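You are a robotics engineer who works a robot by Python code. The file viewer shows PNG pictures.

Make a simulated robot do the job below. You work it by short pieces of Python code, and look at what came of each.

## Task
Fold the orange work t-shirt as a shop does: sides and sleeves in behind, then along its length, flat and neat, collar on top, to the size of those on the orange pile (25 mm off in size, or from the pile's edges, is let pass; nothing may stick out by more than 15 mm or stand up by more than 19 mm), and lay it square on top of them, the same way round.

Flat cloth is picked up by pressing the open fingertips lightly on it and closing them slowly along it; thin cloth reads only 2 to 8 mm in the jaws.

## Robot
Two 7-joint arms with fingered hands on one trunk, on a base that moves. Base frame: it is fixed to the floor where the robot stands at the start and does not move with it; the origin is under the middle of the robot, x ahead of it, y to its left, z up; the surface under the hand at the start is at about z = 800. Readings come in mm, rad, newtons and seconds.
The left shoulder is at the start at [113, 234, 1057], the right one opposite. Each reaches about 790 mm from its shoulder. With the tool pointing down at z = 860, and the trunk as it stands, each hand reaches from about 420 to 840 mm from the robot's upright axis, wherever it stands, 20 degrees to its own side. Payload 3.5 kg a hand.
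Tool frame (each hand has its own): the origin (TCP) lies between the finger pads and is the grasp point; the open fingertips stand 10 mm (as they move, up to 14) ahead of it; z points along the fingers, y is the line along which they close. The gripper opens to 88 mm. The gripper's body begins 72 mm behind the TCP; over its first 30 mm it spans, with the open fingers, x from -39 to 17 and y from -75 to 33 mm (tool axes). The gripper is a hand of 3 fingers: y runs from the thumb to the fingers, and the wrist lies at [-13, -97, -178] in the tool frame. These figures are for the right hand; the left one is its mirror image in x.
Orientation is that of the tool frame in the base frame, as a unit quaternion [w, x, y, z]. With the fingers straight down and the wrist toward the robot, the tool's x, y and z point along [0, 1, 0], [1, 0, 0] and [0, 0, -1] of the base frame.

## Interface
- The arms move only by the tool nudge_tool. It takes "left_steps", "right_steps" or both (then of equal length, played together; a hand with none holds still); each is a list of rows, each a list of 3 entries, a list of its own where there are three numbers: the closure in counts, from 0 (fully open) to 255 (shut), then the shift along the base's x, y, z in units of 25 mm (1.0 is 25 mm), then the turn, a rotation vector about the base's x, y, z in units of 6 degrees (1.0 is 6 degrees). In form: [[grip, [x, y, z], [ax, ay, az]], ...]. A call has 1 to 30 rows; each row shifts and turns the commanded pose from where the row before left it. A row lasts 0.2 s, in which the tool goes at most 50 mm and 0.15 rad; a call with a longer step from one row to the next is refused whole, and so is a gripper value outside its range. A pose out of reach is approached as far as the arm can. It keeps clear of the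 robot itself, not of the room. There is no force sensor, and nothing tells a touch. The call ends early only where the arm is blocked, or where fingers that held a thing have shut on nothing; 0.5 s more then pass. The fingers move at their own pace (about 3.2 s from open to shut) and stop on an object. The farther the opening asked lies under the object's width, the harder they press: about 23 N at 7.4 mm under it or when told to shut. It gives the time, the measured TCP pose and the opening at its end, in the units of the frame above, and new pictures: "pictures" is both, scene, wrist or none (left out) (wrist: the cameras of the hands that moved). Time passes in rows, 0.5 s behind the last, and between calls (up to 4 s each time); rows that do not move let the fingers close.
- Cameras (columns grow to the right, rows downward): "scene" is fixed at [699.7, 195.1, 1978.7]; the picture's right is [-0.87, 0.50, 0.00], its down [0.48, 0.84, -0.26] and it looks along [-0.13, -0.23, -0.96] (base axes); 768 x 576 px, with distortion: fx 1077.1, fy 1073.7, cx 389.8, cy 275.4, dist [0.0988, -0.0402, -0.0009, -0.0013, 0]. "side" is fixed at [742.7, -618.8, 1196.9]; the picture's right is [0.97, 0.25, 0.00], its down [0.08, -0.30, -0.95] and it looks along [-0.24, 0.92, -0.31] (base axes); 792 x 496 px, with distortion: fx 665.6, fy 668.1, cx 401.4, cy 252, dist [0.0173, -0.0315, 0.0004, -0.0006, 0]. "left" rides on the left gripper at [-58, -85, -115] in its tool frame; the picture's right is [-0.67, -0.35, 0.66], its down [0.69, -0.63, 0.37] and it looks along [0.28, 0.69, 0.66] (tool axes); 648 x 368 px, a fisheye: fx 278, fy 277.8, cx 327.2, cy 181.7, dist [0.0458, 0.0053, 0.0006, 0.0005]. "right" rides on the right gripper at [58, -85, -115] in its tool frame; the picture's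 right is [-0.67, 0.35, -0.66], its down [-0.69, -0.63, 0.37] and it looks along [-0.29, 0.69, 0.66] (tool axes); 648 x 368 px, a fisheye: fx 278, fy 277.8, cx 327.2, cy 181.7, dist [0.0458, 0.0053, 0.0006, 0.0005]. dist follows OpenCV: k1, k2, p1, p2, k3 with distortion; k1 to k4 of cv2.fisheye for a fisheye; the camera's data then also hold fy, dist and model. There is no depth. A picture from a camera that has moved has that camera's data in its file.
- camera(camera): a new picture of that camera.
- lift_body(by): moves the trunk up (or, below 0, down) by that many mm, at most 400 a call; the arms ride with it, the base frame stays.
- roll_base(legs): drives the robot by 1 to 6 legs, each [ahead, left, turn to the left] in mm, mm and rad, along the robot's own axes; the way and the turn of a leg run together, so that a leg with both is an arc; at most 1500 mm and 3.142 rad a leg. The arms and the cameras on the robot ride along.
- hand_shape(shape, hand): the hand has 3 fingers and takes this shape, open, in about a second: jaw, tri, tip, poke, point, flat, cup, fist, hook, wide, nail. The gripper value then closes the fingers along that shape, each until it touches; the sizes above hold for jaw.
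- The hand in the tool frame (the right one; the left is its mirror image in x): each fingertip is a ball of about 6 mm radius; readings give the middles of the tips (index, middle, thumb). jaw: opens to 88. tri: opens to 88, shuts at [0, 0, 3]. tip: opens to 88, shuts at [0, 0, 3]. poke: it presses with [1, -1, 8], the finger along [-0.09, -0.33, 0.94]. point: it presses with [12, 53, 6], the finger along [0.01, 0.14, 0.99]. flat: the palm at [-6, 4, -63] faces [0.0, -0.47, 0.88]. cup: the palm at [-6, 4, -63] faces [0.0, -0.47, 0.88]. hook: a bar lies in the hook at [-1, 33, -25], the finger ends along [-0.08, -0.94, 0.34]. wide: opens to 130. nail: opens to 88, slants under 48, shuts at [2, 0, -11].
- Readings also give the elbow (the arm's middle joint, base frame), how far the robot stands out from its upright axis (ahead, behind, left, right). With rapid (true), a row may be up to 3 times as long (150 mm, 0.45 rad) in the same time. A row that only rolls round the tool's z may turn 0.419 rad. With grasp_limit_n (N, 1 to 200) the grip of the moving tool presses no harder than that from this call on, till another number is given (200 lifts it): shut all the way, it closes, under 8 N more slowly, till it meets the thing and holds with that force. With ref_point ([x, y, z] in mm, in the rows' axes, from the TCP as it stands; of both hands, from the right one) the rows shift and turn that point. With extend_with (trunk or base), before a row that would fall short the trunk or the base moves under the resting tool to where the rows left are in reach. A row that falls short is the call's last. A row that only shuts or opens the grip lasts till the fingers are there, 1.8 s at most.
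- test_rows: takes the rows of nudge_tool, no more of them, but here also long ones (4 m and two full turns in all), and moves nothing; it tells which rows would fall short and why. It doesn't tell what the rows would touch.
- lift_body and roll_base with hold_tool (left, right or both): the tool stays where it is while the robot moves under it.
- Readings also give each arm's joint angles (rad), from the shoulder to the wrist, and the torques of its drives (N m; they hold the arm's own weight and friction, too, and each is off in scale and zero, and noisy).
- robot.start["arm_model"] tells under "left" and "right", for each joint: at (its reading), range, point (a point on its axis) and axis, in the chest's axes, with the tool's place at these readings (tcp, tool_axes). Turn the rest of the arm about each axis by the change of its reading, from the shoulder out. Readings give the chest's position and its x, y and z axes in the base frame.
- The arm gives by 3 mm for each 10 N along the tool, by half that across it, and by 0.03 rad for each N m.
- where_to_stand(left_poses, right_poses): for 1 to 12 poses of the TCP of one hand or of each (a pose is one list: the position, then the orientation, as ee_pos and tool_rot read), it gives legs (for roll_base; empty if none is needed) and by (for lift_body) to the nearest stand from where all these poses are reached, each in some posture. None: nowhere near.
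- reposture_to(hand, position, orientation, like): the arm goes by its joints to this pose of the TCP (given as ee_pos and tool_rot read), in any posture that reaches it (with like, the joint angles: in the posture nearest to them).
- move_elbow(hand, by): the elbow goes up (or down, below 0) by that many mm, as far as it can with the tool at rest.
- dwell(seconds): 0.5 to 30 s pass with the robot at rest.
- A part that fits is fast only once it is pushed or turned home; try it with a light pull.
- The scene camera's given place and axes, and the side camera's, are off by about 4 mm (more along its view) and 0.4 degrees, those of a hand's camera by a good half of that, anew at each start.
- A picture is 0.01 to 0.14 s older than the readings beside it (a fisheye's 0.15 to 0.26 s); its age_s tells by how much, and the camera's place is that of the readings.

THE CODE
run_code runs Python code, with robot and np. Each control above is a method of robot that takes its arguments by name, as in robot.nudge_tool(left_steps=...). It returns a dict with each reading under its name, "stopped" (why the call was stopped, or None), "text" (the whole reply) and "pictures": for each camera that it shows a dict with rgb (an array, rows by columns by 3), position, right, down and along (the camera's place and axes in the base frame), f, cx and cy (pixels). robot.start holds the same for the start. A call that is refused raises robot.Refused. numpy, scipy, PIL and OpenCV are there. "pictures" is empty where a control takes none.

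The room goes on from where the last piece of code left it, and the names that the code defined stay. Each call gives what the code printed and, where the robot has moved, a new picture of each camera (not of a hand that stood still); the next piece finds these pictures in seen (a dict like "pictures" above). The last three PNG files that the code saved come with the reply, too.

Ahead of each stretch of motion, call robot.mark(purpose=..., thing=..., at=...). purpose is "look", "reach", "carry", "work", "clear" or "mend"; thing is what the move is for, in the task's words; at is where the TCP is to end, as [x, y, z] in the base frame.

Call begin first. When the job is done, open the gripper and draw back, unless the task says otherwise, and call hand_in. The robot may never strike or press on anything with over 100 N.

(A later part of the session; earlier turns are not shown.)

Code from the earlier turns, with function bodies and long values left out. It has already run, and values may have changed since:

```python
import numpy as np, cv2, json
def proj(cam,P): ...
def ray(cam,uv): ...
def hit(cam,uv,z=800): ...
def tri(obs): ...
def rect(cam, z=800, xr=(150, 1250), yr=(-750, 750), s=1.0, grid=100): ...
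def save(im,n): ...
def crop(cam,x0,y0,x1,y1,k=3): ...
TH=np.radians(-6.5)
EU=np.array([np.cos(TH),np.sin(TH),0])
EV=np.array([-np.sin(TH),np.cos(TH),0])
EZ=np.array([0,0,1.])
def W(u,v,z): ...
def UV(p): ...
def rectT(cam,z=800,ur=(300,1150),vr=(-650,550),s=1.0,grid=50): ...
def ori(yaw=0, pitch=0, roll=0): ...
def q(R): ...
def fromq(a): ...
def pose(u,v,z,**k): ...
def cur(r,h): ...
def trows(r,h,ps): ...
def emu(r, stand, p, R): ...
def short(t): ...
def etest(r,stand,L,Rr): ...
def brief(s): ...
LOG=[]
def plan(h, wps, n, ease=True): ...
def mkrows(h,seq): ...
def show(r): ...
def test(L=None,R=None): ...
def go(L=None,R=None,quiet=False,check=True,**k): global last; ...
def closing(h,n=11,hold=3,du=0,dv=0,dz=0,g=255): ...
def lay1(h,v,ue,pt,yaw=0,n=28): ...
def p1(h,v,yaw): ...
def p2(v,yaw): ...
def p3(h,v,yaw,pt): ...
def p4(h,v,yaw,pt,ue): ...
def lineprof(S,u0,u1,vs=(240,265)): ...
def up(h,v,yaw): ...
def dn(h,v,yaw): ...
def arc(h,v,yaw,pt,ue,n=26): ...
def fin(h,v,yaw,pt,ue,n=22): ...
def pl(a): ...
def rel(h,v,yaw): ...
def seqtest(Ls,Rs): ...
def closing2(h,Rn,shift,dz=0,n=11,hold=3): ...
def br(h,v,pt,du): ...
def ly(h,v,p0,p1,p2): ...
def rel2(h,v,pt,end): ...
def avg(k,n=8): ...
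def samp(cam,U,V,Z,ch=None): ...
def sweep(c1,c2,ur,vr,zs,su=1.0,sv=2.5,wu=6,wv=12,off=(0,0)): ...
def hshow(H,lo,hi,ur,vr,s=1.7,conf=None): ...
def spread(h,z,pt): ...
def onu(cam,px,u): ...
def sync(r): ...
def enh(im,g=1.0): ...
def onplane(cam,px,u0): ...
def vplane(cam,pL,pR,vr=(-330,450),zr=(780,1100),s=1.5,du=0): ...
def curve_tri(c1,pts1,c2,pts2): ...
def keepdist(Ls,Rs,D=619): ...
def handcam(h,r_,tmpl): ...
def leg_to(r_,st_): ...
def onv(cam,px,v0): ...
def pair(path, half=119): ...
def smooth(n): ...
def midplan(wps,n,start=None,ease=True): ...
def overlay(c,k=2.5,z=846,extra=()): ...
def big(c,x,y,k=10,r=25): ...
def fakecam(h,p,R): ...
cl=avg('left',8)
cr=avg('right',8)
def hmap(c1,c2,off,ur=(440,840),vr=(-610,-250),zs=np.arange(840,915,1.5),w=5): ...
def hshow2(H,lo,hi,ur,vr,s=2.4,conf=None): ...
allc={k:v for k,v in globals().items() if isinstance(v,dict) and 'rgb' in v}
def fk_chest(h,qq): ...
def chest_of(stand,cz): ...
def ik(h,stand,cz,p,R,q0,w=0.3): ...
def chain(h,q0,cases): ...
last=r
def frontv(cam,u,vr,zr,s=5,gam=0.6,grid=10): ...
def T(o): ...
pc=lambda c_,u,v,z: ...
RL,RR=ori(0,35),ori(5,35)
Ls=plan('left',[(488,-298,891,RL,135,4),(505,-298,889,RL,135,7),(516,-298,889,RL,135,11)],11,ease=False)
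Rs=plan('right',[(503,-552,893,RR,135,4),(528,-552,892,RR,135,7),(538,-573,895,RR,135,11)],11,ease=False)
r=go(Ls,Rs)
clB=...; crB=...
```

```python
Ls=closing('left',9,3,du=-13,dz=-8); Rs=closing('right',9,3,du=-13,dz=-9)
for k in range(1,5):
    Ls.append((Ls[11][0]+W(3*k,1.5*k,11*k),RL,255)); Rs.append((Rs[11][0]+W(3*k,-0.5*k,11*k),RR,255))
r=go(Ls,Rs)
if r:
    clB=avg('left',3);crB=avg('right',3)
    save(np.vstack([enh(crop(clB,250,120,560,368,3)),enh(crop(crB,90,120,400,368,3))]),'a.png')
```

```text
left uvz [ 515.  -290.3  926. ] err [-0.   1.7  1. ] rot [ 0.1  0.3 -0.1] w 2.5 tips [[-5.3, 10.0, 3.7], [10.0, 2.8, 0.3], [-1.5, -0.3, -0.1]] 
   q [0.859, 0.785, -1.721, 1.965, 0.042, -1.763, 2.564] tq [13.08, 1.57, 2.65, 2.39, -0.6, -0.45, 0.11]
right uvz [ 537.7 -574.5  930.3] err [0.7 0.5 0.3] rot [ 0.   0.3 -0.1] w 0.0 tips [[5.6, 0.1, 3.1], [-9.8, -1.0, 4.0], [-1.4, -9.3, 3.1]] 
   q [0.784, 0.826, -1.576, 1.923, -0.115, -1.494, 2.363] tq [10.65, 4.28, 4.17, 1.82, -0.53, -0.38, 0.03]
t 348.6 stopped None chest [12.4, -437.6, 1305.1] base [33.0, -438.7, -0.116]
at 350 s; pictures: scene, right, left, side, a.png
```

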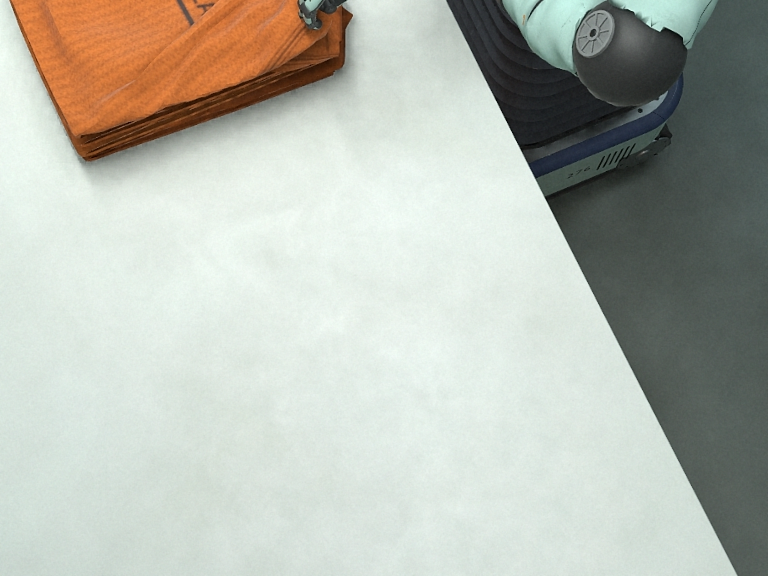

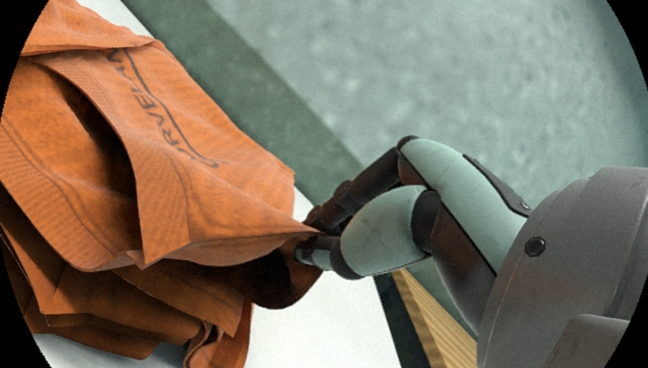

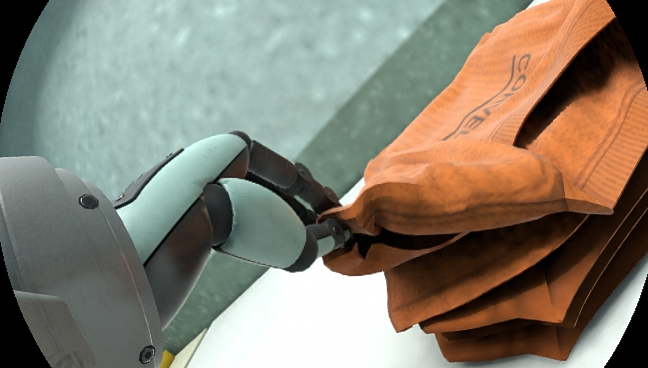

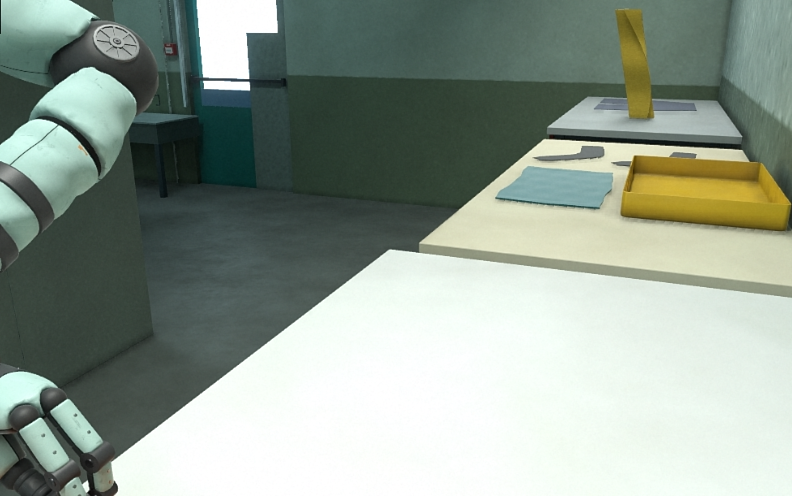

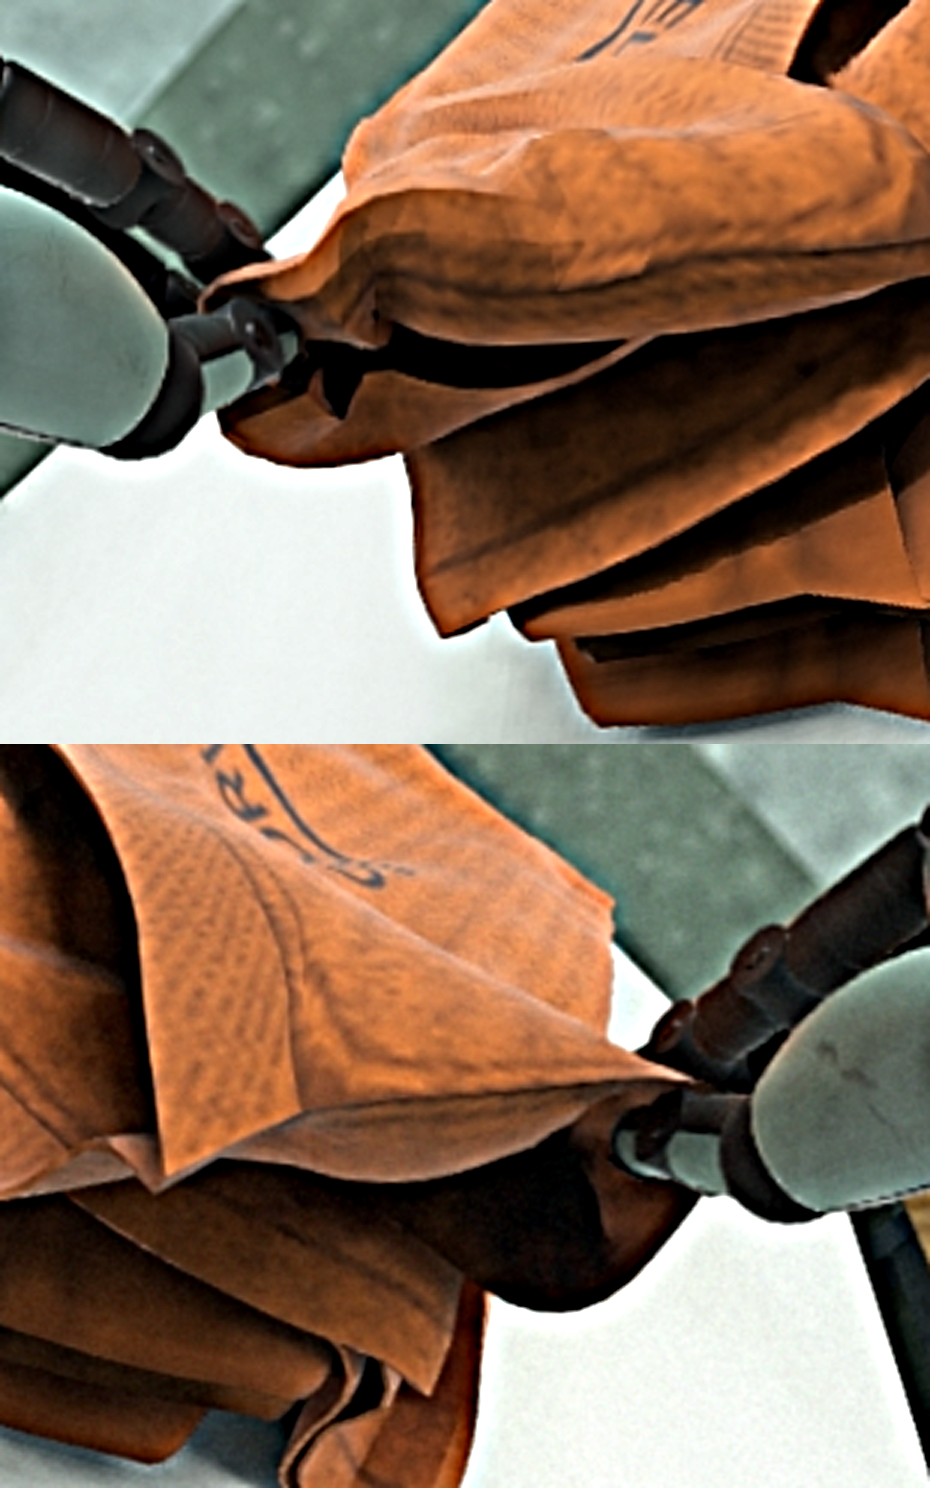

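```python
Ls=plan('left',[(560,-275,1020,RL,255),(625,-255,1150,RL,255)],12)
Rs=plan('right',[(572,-578,1025,ori(3,35),255),(630,-582,1158,ori(0,35),255)],12)
robot.mark(purpose='mend',thing='orange work t-shirt: lift it off the pile by the shoulders',at=Rs[-1][0].tolist())
r=go(Ls,Rs)
```

```text
left uvz [ 624.8 -253.6 1150.5] err [-0.2  1.4  0.5] rot [0.1 0.3 0.1] w 0.9 tips [[-5.8, 10.5, 4.0], [8.8, 1.7, 0.4], [-2.7, -1.3, 0.0]] 
   q [1.346, 1.138, -1.508, 2.138, 0.534, -1.443, 2.197] tq [16.54, 2.9, 4.0, 0.75, -0.68, -0.34, 0.09]
right uvz [ 630.9 -581.6 1158. ] err [0.9 0.4 0. ] rot [ 0.  -0.2  0.2] w 0.0 tips [[5.6, 0.1, 3.1], [-9.8, -1.0, 4.0], [-1.6, -8.4, 2.8]] 
   q [1.192, 1.011, -1.267, 2.094, 0.576, -1.546, 2.058] tq [12.65, 4.05, 5.91, -0.29, -0.66, -0.31, 0.03]
t 353.6 stopped None chest [13.2, -437.5, 1305.6] base [33.0, -438.7, -0.116]
at 354 s; pictures: scene, right, left, side
```

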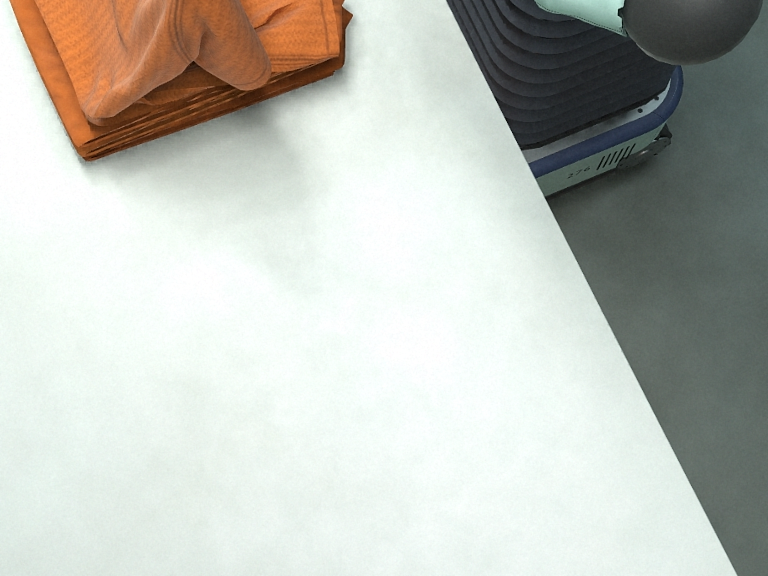

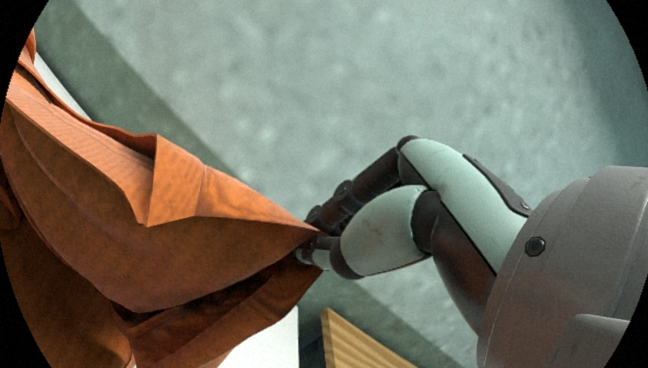

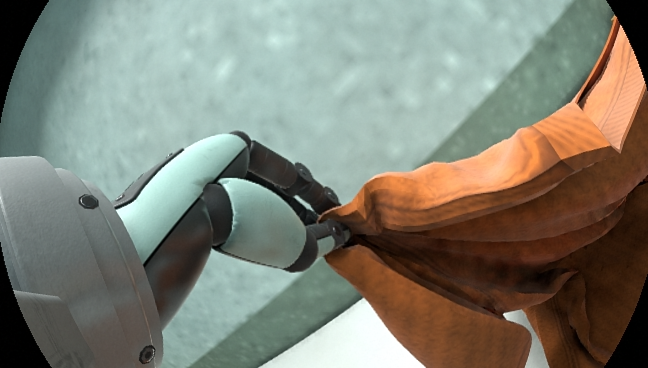

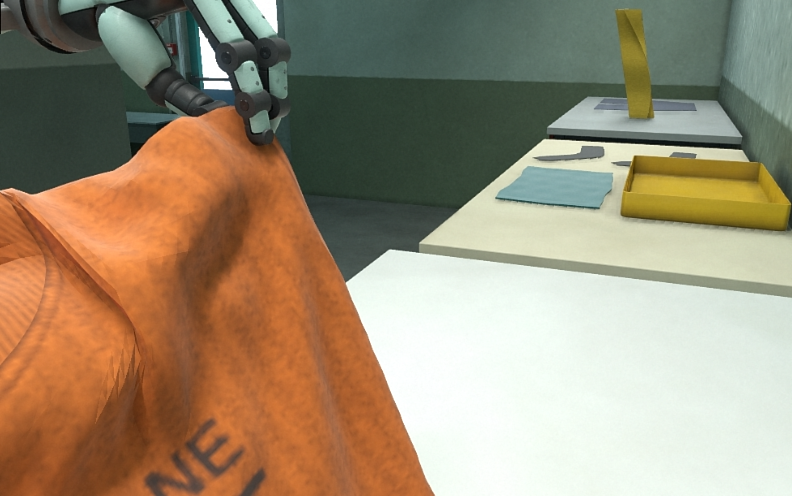

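```python
T([(seen['left'],(578,104)),(seen['side'],(8,192))])
Ls=plan('left',[(610,-247,1300,ori(0,37),255),(560,-243,1495,ori(0,40),255)],13)
Rs=plan('right',[(612,-589,1308,ori(0,37),255),(560,-591,1503,ori(0,40),255)],13)
r=go(Ls,Rs)
```

```text
[ 577.5 -361.9 1139.9] [[-17.9, 8.4], [-22.1, 4.0]]
left uvz [ 560.1 -241.8 1495.8] err [0.1 1.2 0.8] rot [-0.   0.4  0.2] w 0.9 tips [[-5.8, 10.5, 4.0], [8.8, 1.7, 0.4], [-2.7, -1.3, 0.0]] 
   q [2.035, 1.405, -1.203, 2.073, 1.515, -1.569, 1.705] tq [12.49, -0.4, 3.22, -2.73, -0.73, -0.07, 0.08]
right uvz [ 560.2 -590.6 1503.1] err [0.2 0.4 0.1] rot [0.2 0.2 0. ] w 0.0 tips [[5.6, 0.1, 3.1], [-9.8, -1.0, 4.0], [-1.6, -8.4, 2.8]] 
   q [1.871, 1.223, -0.937, 2.028, 1.543, -1.82, 1.775] tq [11.26, 1.91, 4.26, -4.07, -0.72, -0.19, 0.01]
t 359.5 stopped None chest [12.4, -437.4, 1304.7] base [33.0, -438.7, -0.116]
at 360 s; pictures: scene, right, left, side
```

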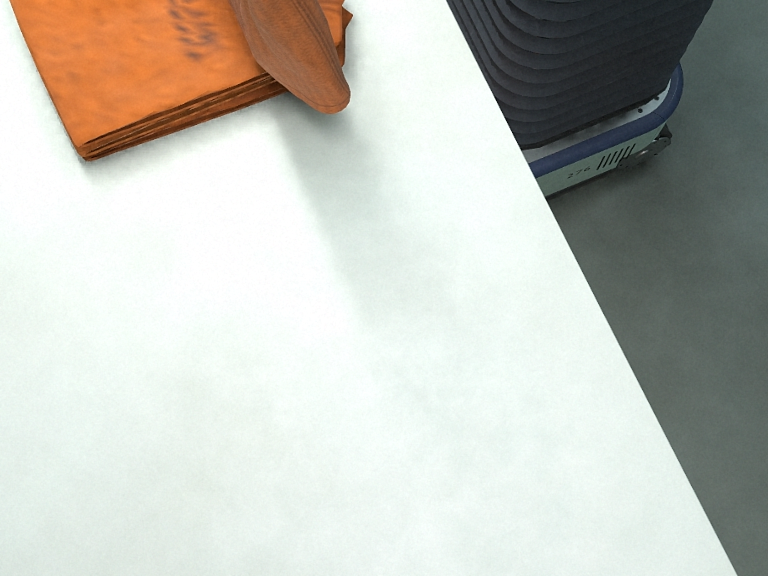

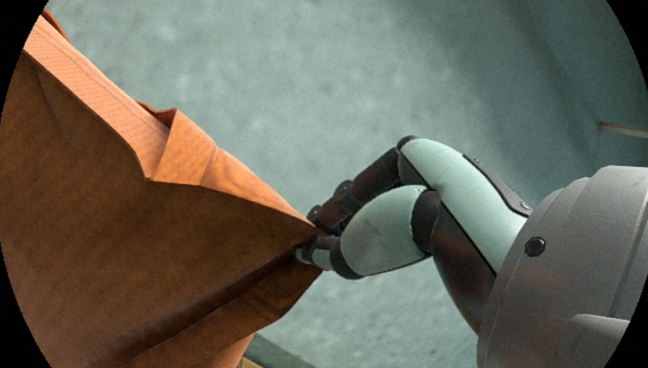

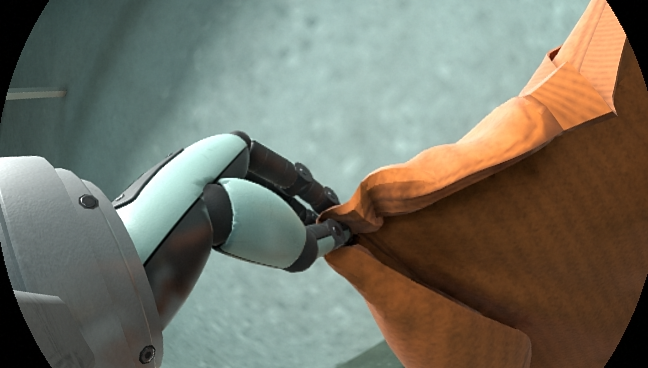

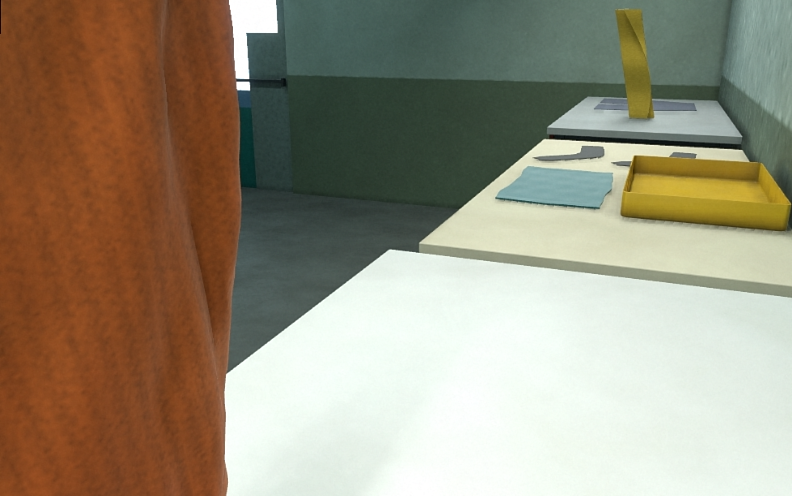

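```python
sd_=allc['sd1']
print(UV(hit(sd_,np.array([[152,333.],[0,420],[165,197]]),0)).round(0))
print(last['stands out'])
print(leg_to(last,(-170,44,0)))
for cz in (1050,):
    St=(-170,44,0)
    chain('left',last['left_joint angles'],[(St,cz,(307,234,1245,0,40)),(St,cz,(400,234,1050,0,38)),(St,cz,(560,234,900,0,35))])
    St=(100,44,0)
    chain('left',last['left_joint angles'],[(St,cz,(830,234,900,0,35)),(St,cz,(950,234,828,0,30)),(St,cz,(965,234,828,0,30)),(St,cz,(965,234,828,0,45))])
    chain('right',last['right_joint angles'],[(St,cz,(830,-114,900,0,35)),(St,cz,(950,-114,828,0,30)),(St,cz,(965,-114,828,0,30)),(St,cz,(965,-114,828,0,45))])
```

```text
[[-1102.  1480.     0.]
 [-1104.   767.     0.]
 [-2712.  3487.     0.]]
[490.0, 260.0, 520.0, 490.0]
[-253.05792460620398, 475.82168015104116, 0.00255359862036858]
l (-170, 44, 0) 1050 (307, 234, 1245, 0, 40) [ 2.35  1.53 -1.07  2.24  1.75 -1.82  1.83] 0.0 [  64.  509. 1215.]
l (-170, 44, 0) 1050 (400, 234, 1050, 0, 38) [ 1.85  1.46 -1.28  2.35  1.01 -1.54  2.02] 0.0 [ 113.  515. 1142.]
l (-170, 44, 0) 1050 (560, 234, 900, 0, 35) [ 1.62  1.07 -1.45  1.66  0.51 -1.06  1.93] 0.0 [ 192.  454. 1059.]
l (100, 44, 0) 1050 (830, 234, 900, 0, 35) [ 1.56  1.06 -1.36  1.66  0.51 -1.07  1.87] 0.0 [ 460.  456. 1047.]
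l (100, 44, 0) 1050 (950, 234, 828, 0, 30) [ 1.62  0.57 -1.51  0.64  0.66 -0.45  1.42] 0.0 [ 511.  324. 1007.]
l (100, 44, 0) 1050 (965, 234, 828, 0, 30) [ 1.63  0.36 -1.43  0.2   1.09 -0.27  0.79] 0.4 [511. 263. 993.]
l (100, 44, 0) 1050 (965, 234, 828, 0, 45) [ 1.54  0.25 -0.68  0.04  1.4   0.18 -0.53] 6.7 [506. 244. 978.]
r (100, 44, 0) 1050 (830, -114, 900, 0, 35) [ 1.48  0.96 -1.22  1.64  0.53 -1.17  1.8 ] 0.0 [ 470. -350. 1019.]
r (100, 44, 0) 1050 (950, -114, 828, 0, 30) [ 1.59  0.49 -1.35  0.59  0.61 -0.51  1.35] 0.0 [ 511. -215.  996.]
r (100, 44, 0) 1050 (965, -114, 828, 0, 30) [ 1.65  0.31 -1.51  0.2   1.   -0.3   0.98] 2.8 [ 510. -158.  993.]
r (100, 44, 0) 1050 (965, -114, 828, 0, 45) [ 1.59  0.2  -2.3   0.04  0.13 -0.25  2.59] 4.1 [ 495. -146.  949.]
at 360 s; pictures: none, as the robot has not moved
```

```python
robot.mark(purpose='mend',thing='orange work t-shirt: carry it to the free table to spread it face down',at=W(300,-114,1250).tolist())
r=robot.roll_base(legs=[leg_to(last,(-180,44,0))]); last=r; LOG.append(r); sync(r); show(r)
if not r['stopped']:
    r=robot.lift_body(by=-250); last=r; LOG.append(r); sync(r); show(r)
```

```text
left uvz [ 296.6  234.6 1495.2] err [0. 0. 0.] rot [0. 0. 0.] w 0.9 tips [[-5.8, 10.5, 4.0], [8.8, 1.7, 0.4], [-2.7, -1.3, 0.0]] 
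   q [2.035, 1.403, -1.204, 2.073, 1.513, -1.567, 1.705] tq [13.59, 0.18, 3.65, -2.63, -0.61, -0.16, 0.09]
right uvz [ 297.8 -114.3 1501.8] err [0. 0. 0.] rot [0. 0. 0.] w 0.0 tips [[5.6, 0.1, 3.1], [-9.8, -1.0, 4.0], [-1.6, -8.4, 2.8]] 
   q [1.871, 1.222, -0.937, 2.028, 1.541, -1.82, 1.773] tq [11.46, 2.32, 4.61, -3.29, -0.66, -0.22, 0.09]
t 363.2 stopped None chest [-195.7, 64.5, 1304.7] base [-175.8, 63.0, -0.109]
left uvz [ 292.3  236.9 1247.7] err [0. 0. 0.] rot [0. 0. 0.] w 0.9 tips [[-5.8, 10.5, 4.0], [8.8, 1.7, 0.4], [-2.7, -1.3, 0.0]] 
   q [2.236, 1.482, -0.857, 2.208, 1.843, -1.977, 1.848] tq [10.1, -0.81, 2.01, -2.8, -0.73, -0.2, 0.01]
right uvz [ 293.6 -111.3 1254.9] err [0. 0. 0.] rot [0. 0. 0.] w 0.0 tips [[5.6, 0.1, 3.1], [-9.8, -1.0, 4.0], [-1.6, -8.4, 2.8]] 
   q [2.325, 1.36, -0.929, 2.169, 1.855, -2.059, 1.955] tq [8.03, -0.13, 3.17, -4.55, -0.75, -0.23, 0.04]
t 367.1 stopped None chest [-119.0, 58.1, 1042.6] base [-175.8, 62.9, -0.109]
at 367 s; pictures: scene, right, left, side
```

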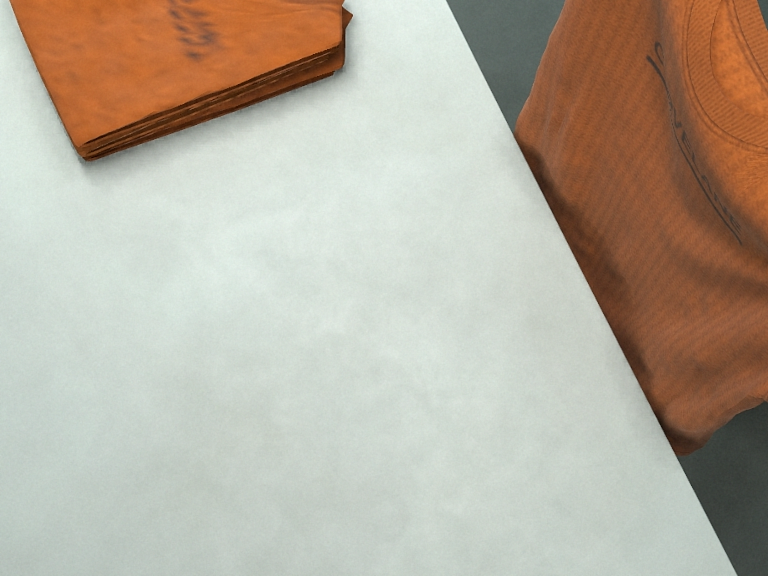

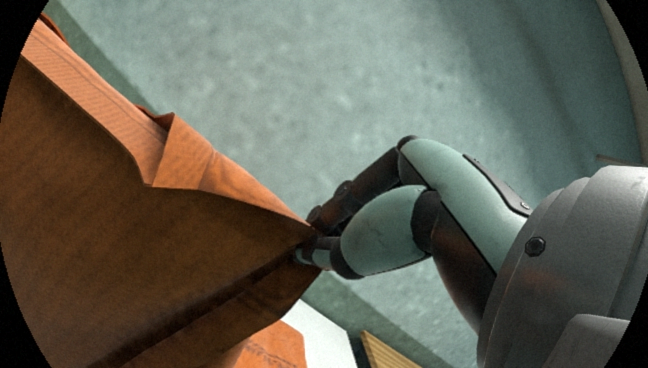

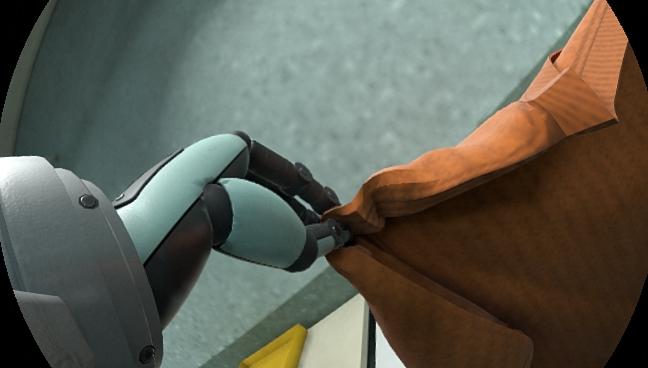

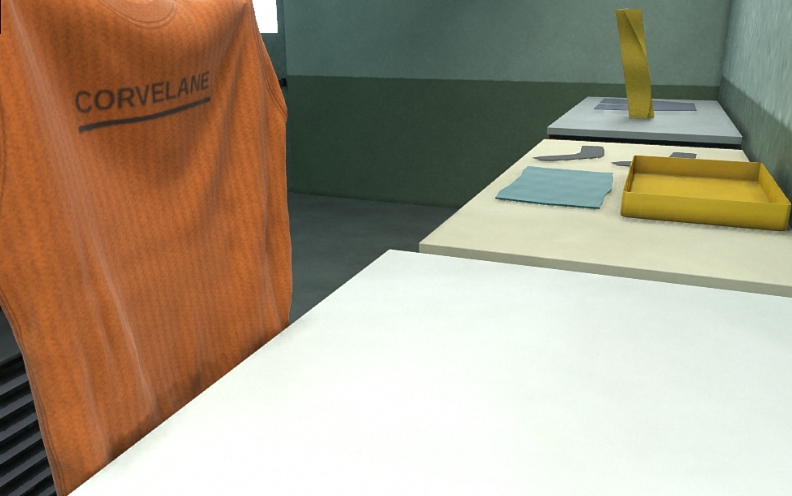

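```python
HANG={k:dict(v) for k,v in seen.items()}
T([(seen['side'],(79,130)),(seen['scene'],(647,57))])
T([(seen['side'],(210,99)),(seen['scene'],(742,243))])
Ls=plan('left',[(350,236,1080,ori(0,38),255),(450,236,950,ori(0,36),255),(560,236,890,ori(0,35),255)],16)
Rs=plan('right',[(353,-113,1086,ori(0,38),255),(455,-113,954,ori(0,36),255),(567,-113,890,ori(0,35),255)],16)
print(test(Ls,Rs))
```

```text
[ 288.3  -41.  1107.6] [[2.8, 1.3], [1.3, -2.9]]
[ 300.2  146.8 1121.6] [[1.5, 0.6], [1.2, -2.0]]
every row is in reach |
at 369 s; pictures: scene, side
```

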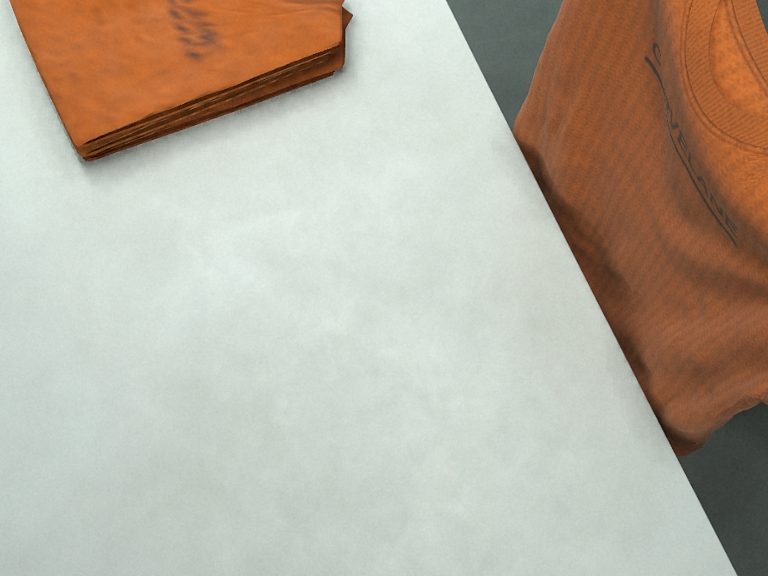

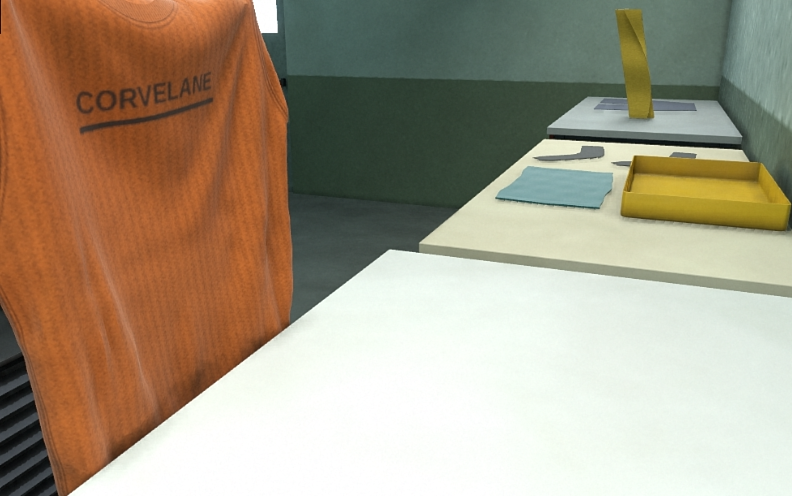

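```python
Ls=plan('left',[(345,235,1068,ori(0,38),255),(440,235,940,ori(0,36),255),(545,235,885,ori(0,33),255)],16)
Rs=plan('right',[(355,-113,1094,ori(0,38),255),(462,-113,956,ori(0,36),255),(575,-113,888,ori(0,33),255)],16)
robot.mark(purpose='mend',thing='orange work t-shirt: spread it face down on the table',at=W(960,-113,828).tolist())
r=go(Ls,Rs)
```

```text
left uvz [547.  235.4 882.2] err [ 2.   0.4 -2.8] rot [ 0.2 -0.3 -0.1] w 0.7 tips [[-5.8, 10.5, 4.0], [8.8, 1.7, 0.4], [-2.7, -1.3, 0.0]] 
   q [1.497, 1.058, -1.264, 1.681, 0.541, -1.1, 1.792] tq [19.07, 3.44, 4.65, 0.47, -0.63, -0.23, 0.14]
right uvz [ 576.3 -113.3  885.4] err [ 1.3 -0.3 -2.6] rot [-0.3  0.  -0. ] w 0.0 tips [[5.6, 0.1, 3.1], [-9.8, -1.0, 4.0], [-1.6, -8.4, 2.8]] 
   q [1.581, 0.93, -1.316, 1.517, 0.574, -1.079, 1.775] tq [15.6, 5.53, 6.13, -1.07, -0.66, -0.22, 0.09]
t 372.4 stopped None chest [-116.5, 57.9, 1042.7] base [-175.8, 62.9, -0.109]
at 372 s; pictures: scene, right, left, side
```

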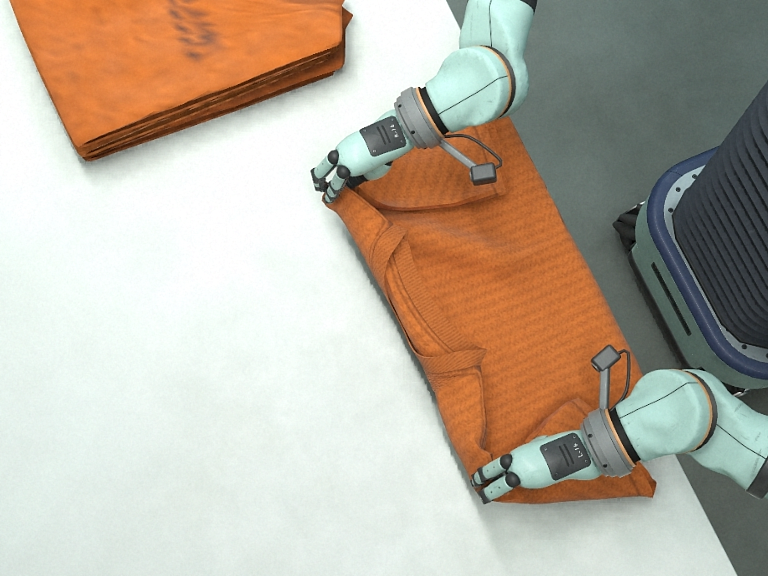

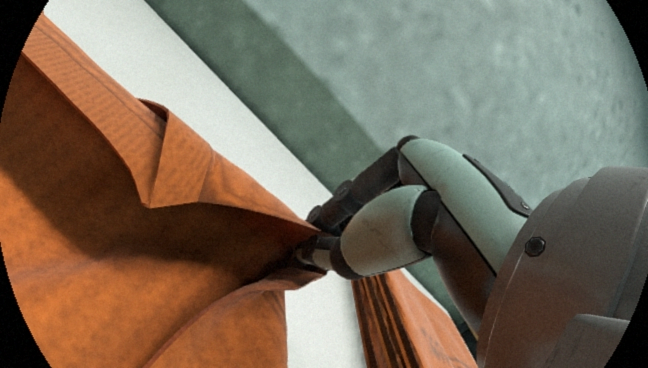

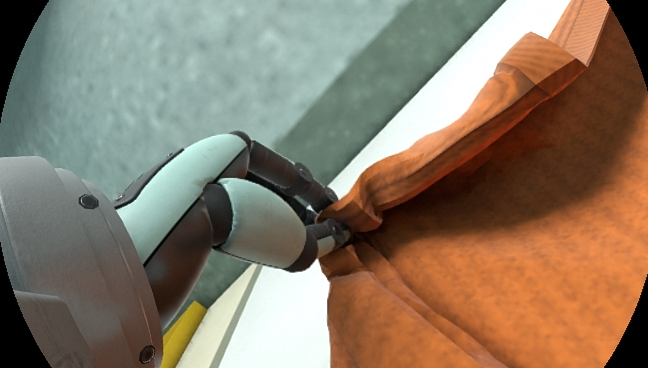

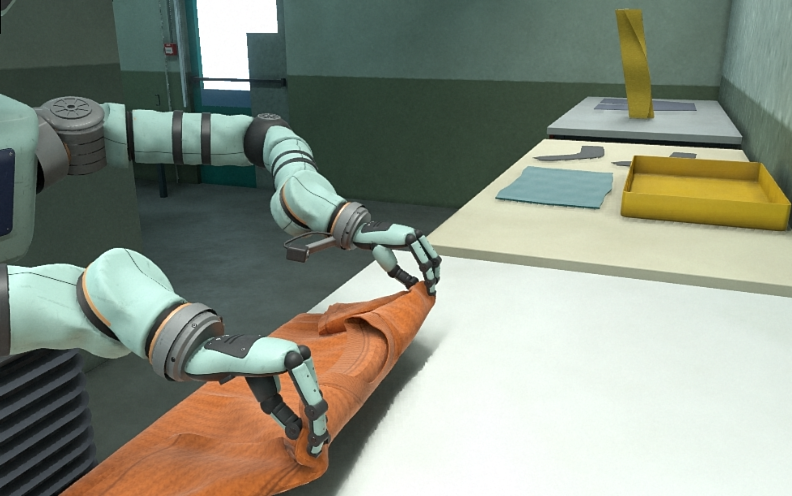

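```python
sd_=seen['side']
for px in ((80,352),(86,400),(96,462),(36,130),(36,260)):
    d=UV(ray(sd_,np.array([px],float)))[0]; o=UV(np.array(sd_['position']))
    print(px,[(o+d*(v-o[1])/d[1]).round(0).tolist() for v in (44,120,180)])
print(UV(np.array([*last['robot x, y, heading'][:2],0])))
sc_=seen['scene']
for px in ((768,85),(720,160),(680,215),(650,215),(712,350)):
    print(px,[UV(hit(sc_,np.array([px],float),z))[0].round(0).tolist() for z in (250,500,800)])
```

```text
(80, 352) [[140.0, 44.0, 808.0], [52.0, 120.0, 756.0], [-18.0, 180.0, 715.0]]
(86, 400) [[137.0, 44.0, 737.0], [48.0, 120.0, 676.0], [-22.0, 180.0, 628.0]]
(96, 462) [[136.0, 44.0, 641.0], [47.0, 120.0, 568.0], [-23.0, 180.0, 510.0]]
(36, 130) [[128.0, 44.0, 1090.0], [38.0, 120.0, 1076.0], [-33.0, 180.0, 1065.0]]
(36, 260) [[91.0, 44.0, 926.0], [-4.0, 120.0, 890.0], [-79.0, 180.0, 862.0]]
[-181.79041437   42.59454474    0.        ]
(768, 85) [[-251.0, -215.0, 250.0], [-117.0, -144.0, 500.0], [43.0, -59.0, 800.0]]
(720, 160) [[-112.0, -125.0, 250.0], [2.0, -67.0, 500.0], [138.0, 2.0, 800.0]]
(680, 215) [[-5.0, -64.0, 250.0], [93.0, -15.0, 500.0], [211.0, 43.0, 800.0]]
(650, 215) [[41.0, -84.0, 250.0], [132.0, -32.0, 500.0], [242.0, 30.0, 800.0]]
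(712, 350) [[55.0, 162.0, 250.0], [145.0, 178.0, 500.0], [252.0, 197.0, 800.0]]
at 372 s; pictures: none, as the robot has not moved
```

```python
r=robot.roll_base(legs=[leg_to(last,(97,44,0))]); last=r; LOG.append(r); sync(r); show(r); print(UV(np.array([*r['robot x, y, heading'][:2],0])),np.degrees(r['robot x, y, heading'][2]-TH))
```

```text
left uvz [826.2 237.9 885.1] err [0. 0. 0.] rot [0. 0. 0.] w 0.7 tips [[-5.8, 10.5, 4.0], [8.8, 1.7, 0.4], [-2.7, -1.3, 0.0]] 
   q [1.497, 1.061, -1.26, 1.688, 0.543, -1.103, 1.794] tq [18.66, 2.96, 4.14, 0.3, -0.58, -0.09, 0.07]
right uvz [ 856.8 -110.8  888. ] err [0. 0. 0.] rot [0. 0. 0.] w 0.0 tips [[5.6, 0.1, 3.1], [-9.8, -1.0, 4.0], [-1.6, -8.4, 2.8]] 
   q [1.581, 0.932, -1.314, 1.52, 0.572, -1.08, 1.777] tq [15.07, 4.52, 5.7, -0.75, -0.65, -0.16, 0.0]
t 375.6 stopped None chest [162.0, 27.8, 1042.9] base [111.5, 38.0, -0.111]
[106.48153978  50.37788885   0.        ] 0.1401684740478625
at 376 s; pictures: scene, right, left, side
```

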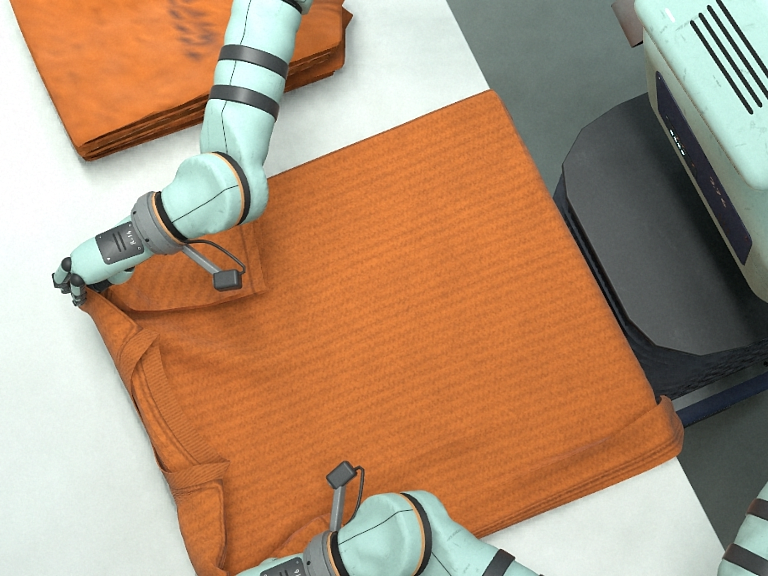

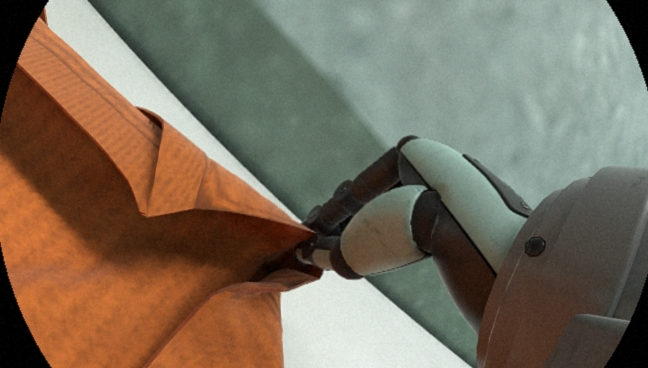

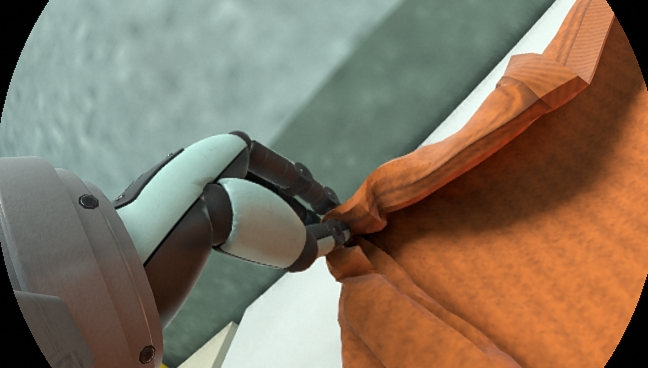

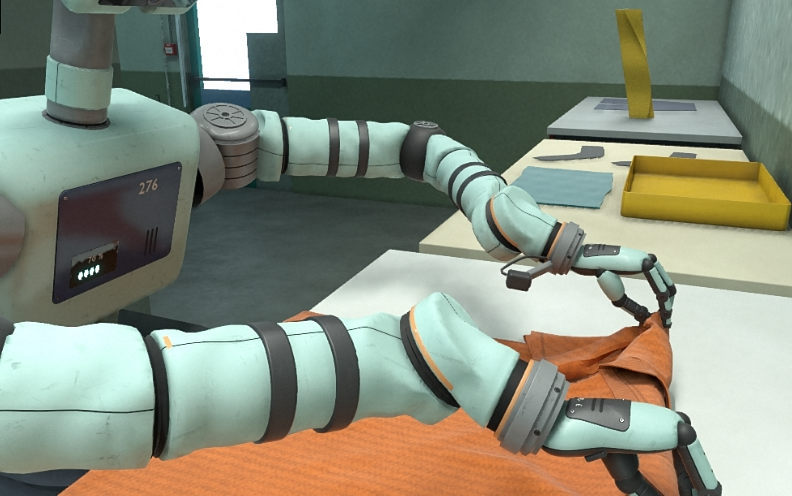

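```python
for uR in (968,964,960,955):
    Ls=plan('left',[(885,237,850,ori(0,31),255),(uR-28,236,822,ori(0,28),255)],10)
    Rs=plan('right',[(915,-111,852,ori(0,31),255),(uR,-111,822,ori(0,30),255)],10)
    t_=test(Ls,Rs); print(uR,brief(t_))
    if 'every row' in t_: break
r=go(Ls,Rs)
c=avg('scene',4); save(enh(rectT(c,802,(280,1060),(-290,420),1.4)),'a.png')
```

```text
968 R rows 10 [row 10: the arm is stretched] 4.0
964 every row is in reach | 
left uvz [938.2 235.5 820.8] err [ 2.2 -0.5 -1.2] rot [-0.   0.   0.1] w 0.7 tips [[-5.8, 10.5, 4.0], [8.8, 1.7, 0.4], [-2.7, -1.3, 0.0]] 
   q [1.602, 0.665, -1.403, 0.834, 0.661, -0.593, 1.415] tq [23.04, 3.36, 2.92, -0.02, -0.24, -0.02, 0.11]
right uvz [ 969.2 -110.6  821.7] err [ 5.2  0.4 -0.3] rot [ 0.1 -0.1 -0. ] w 0.0 tips [[4.9, 1.5, 2.8], [-10.2, -0.2, 3.5], [-1.6, -8.4, 2.8]] 
   q [1.656, 0.377, -1.428, 0.319, 0.826, -0.367, 1.119] tq [16.47, 3.74, 1.44, -1.8, -0.14, 0.03, 0.03]
t 380.0 stopped None chest [163.3, 27.9, 1042.5] base [111.2, 38.0, -0.111]
at 380 s; pictures: scene, right, left, side, a.png
```

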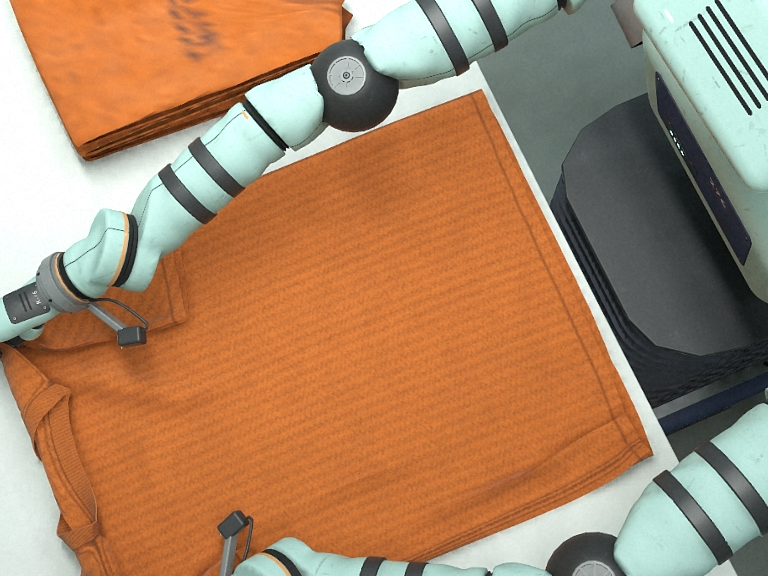

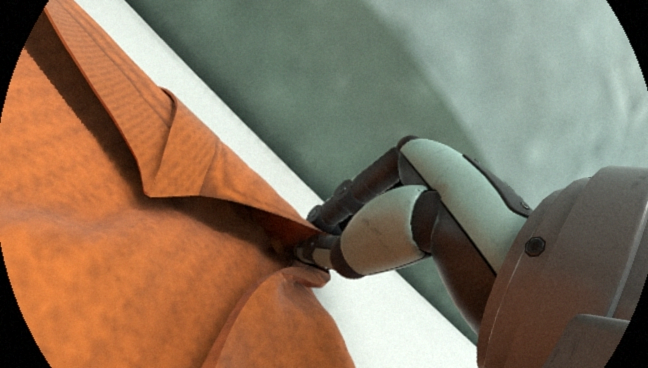

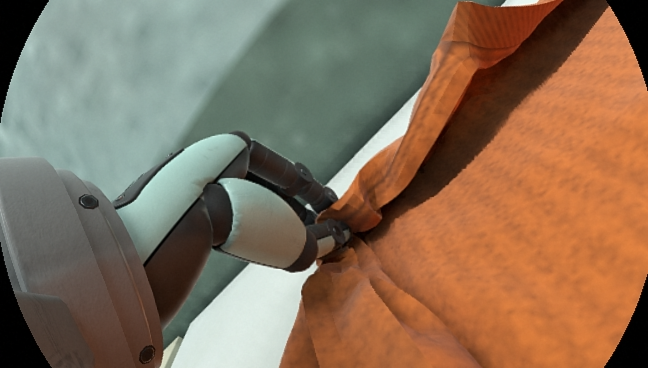

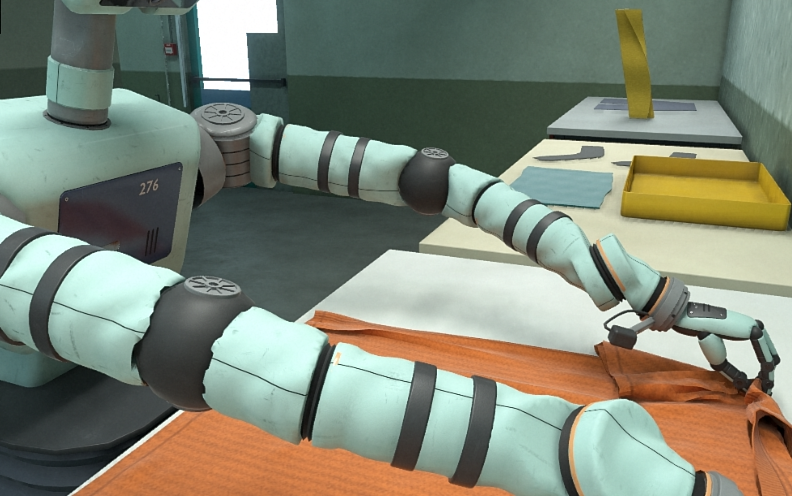

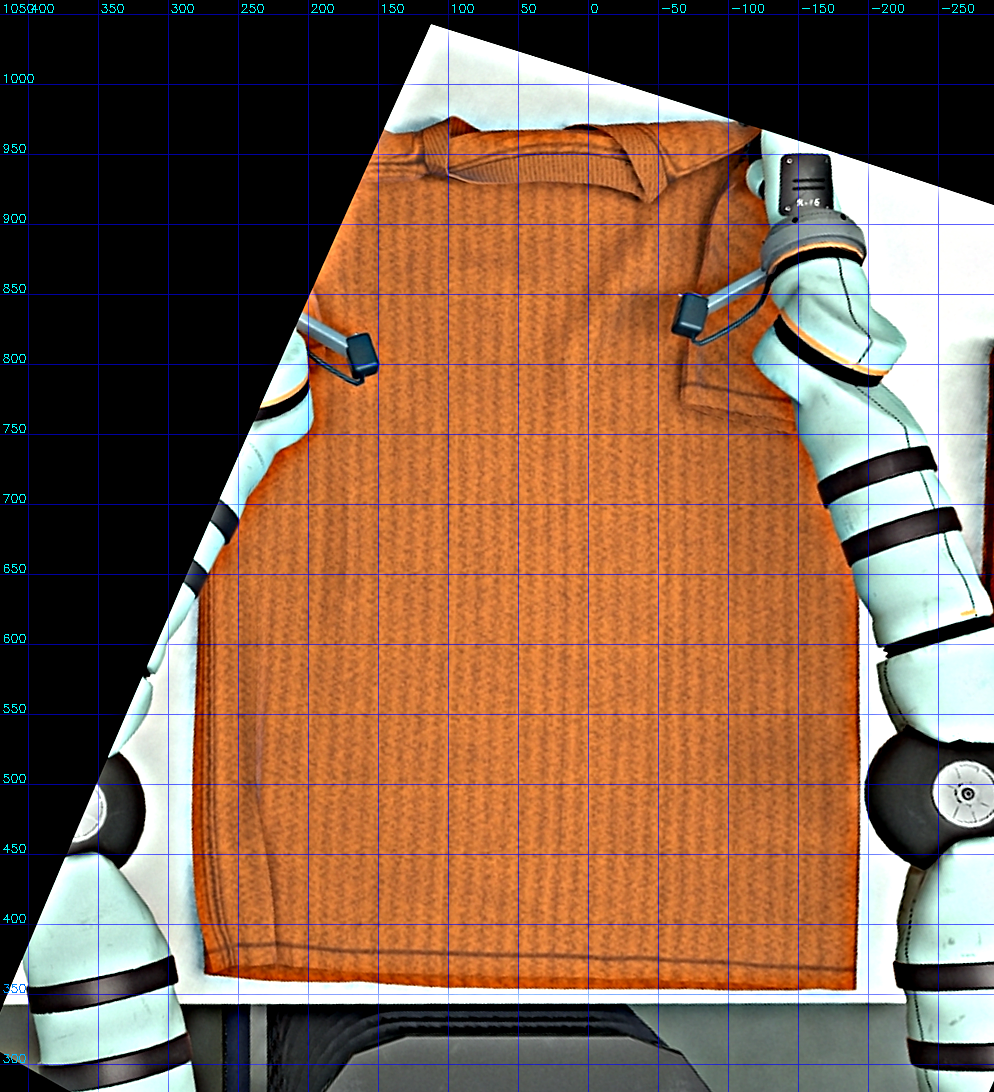

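```python
Ls=plan('left',[(946,236,826,None,200,3),(955,237,832,None,150,7),(950,245,880,None,150,10),(800,300,960,ori(-15,15),140,15),(640,345,1010,ori(-30,0),130,21)],21,ease=False)
Rs=plan('right',[(964,-111,826,None,200,3),(966,-112,832,None,150,7),(968,-120,880,None,150,10),(810,-180,960,ori(15,15),140,15),(640,-245,1010,ori(30,0),130,21)],21,ease=False)
robot.mark(purpose='clear',thing='orange work t-shirt',at=Rs[-1][0].tolist())
r=go(Ls,Rs)
if r:
    c=avg('scene',6); sd=avg('side',4); save(enh(rectT(c,802,(280,1060),(-290,420),1.4)),'a.png')
```

```text
left uvz [ 642.   344.1 1008. ] err [ 2.  -0.9 -2. ] rot [ 0.  0. -0.] w 42.6 tips [[-5.7, 27.0, 2.8], [9.1, 28.3, 3.1], [-0.3, -28.8, 2.8]] 
   q [1.948, 1.71, -1.379, 1.897, 2.187, -1.218, 0.461] tq [12.73, 0.76, 3.87, -1.11, 0.17, 0.15, 0.14]
right uvz [ 642.  -245.4 1007.4] err [ 2.  -0.4 -2.6] rot [-0.1  0.3 -0.1] w 42.6 tips [[5.4, 27.0, 2.4], [-9.4, 26.8, 2.9], [0.1, -28.2, 2.3]] 
   q [1.937, 1.705, -1.361, 1.909, 2.176, -1.227, 0.492] tq [9.58, 2.04, 5.76, -2.43, -0.05, 0.22, 0.06]
t 385.0 stopped None chest [162.9, 27.6, 1042.4] base [111.2, 38.0, -0.111]
at 385 s; pictures: scene, right, left, side, a.png
```

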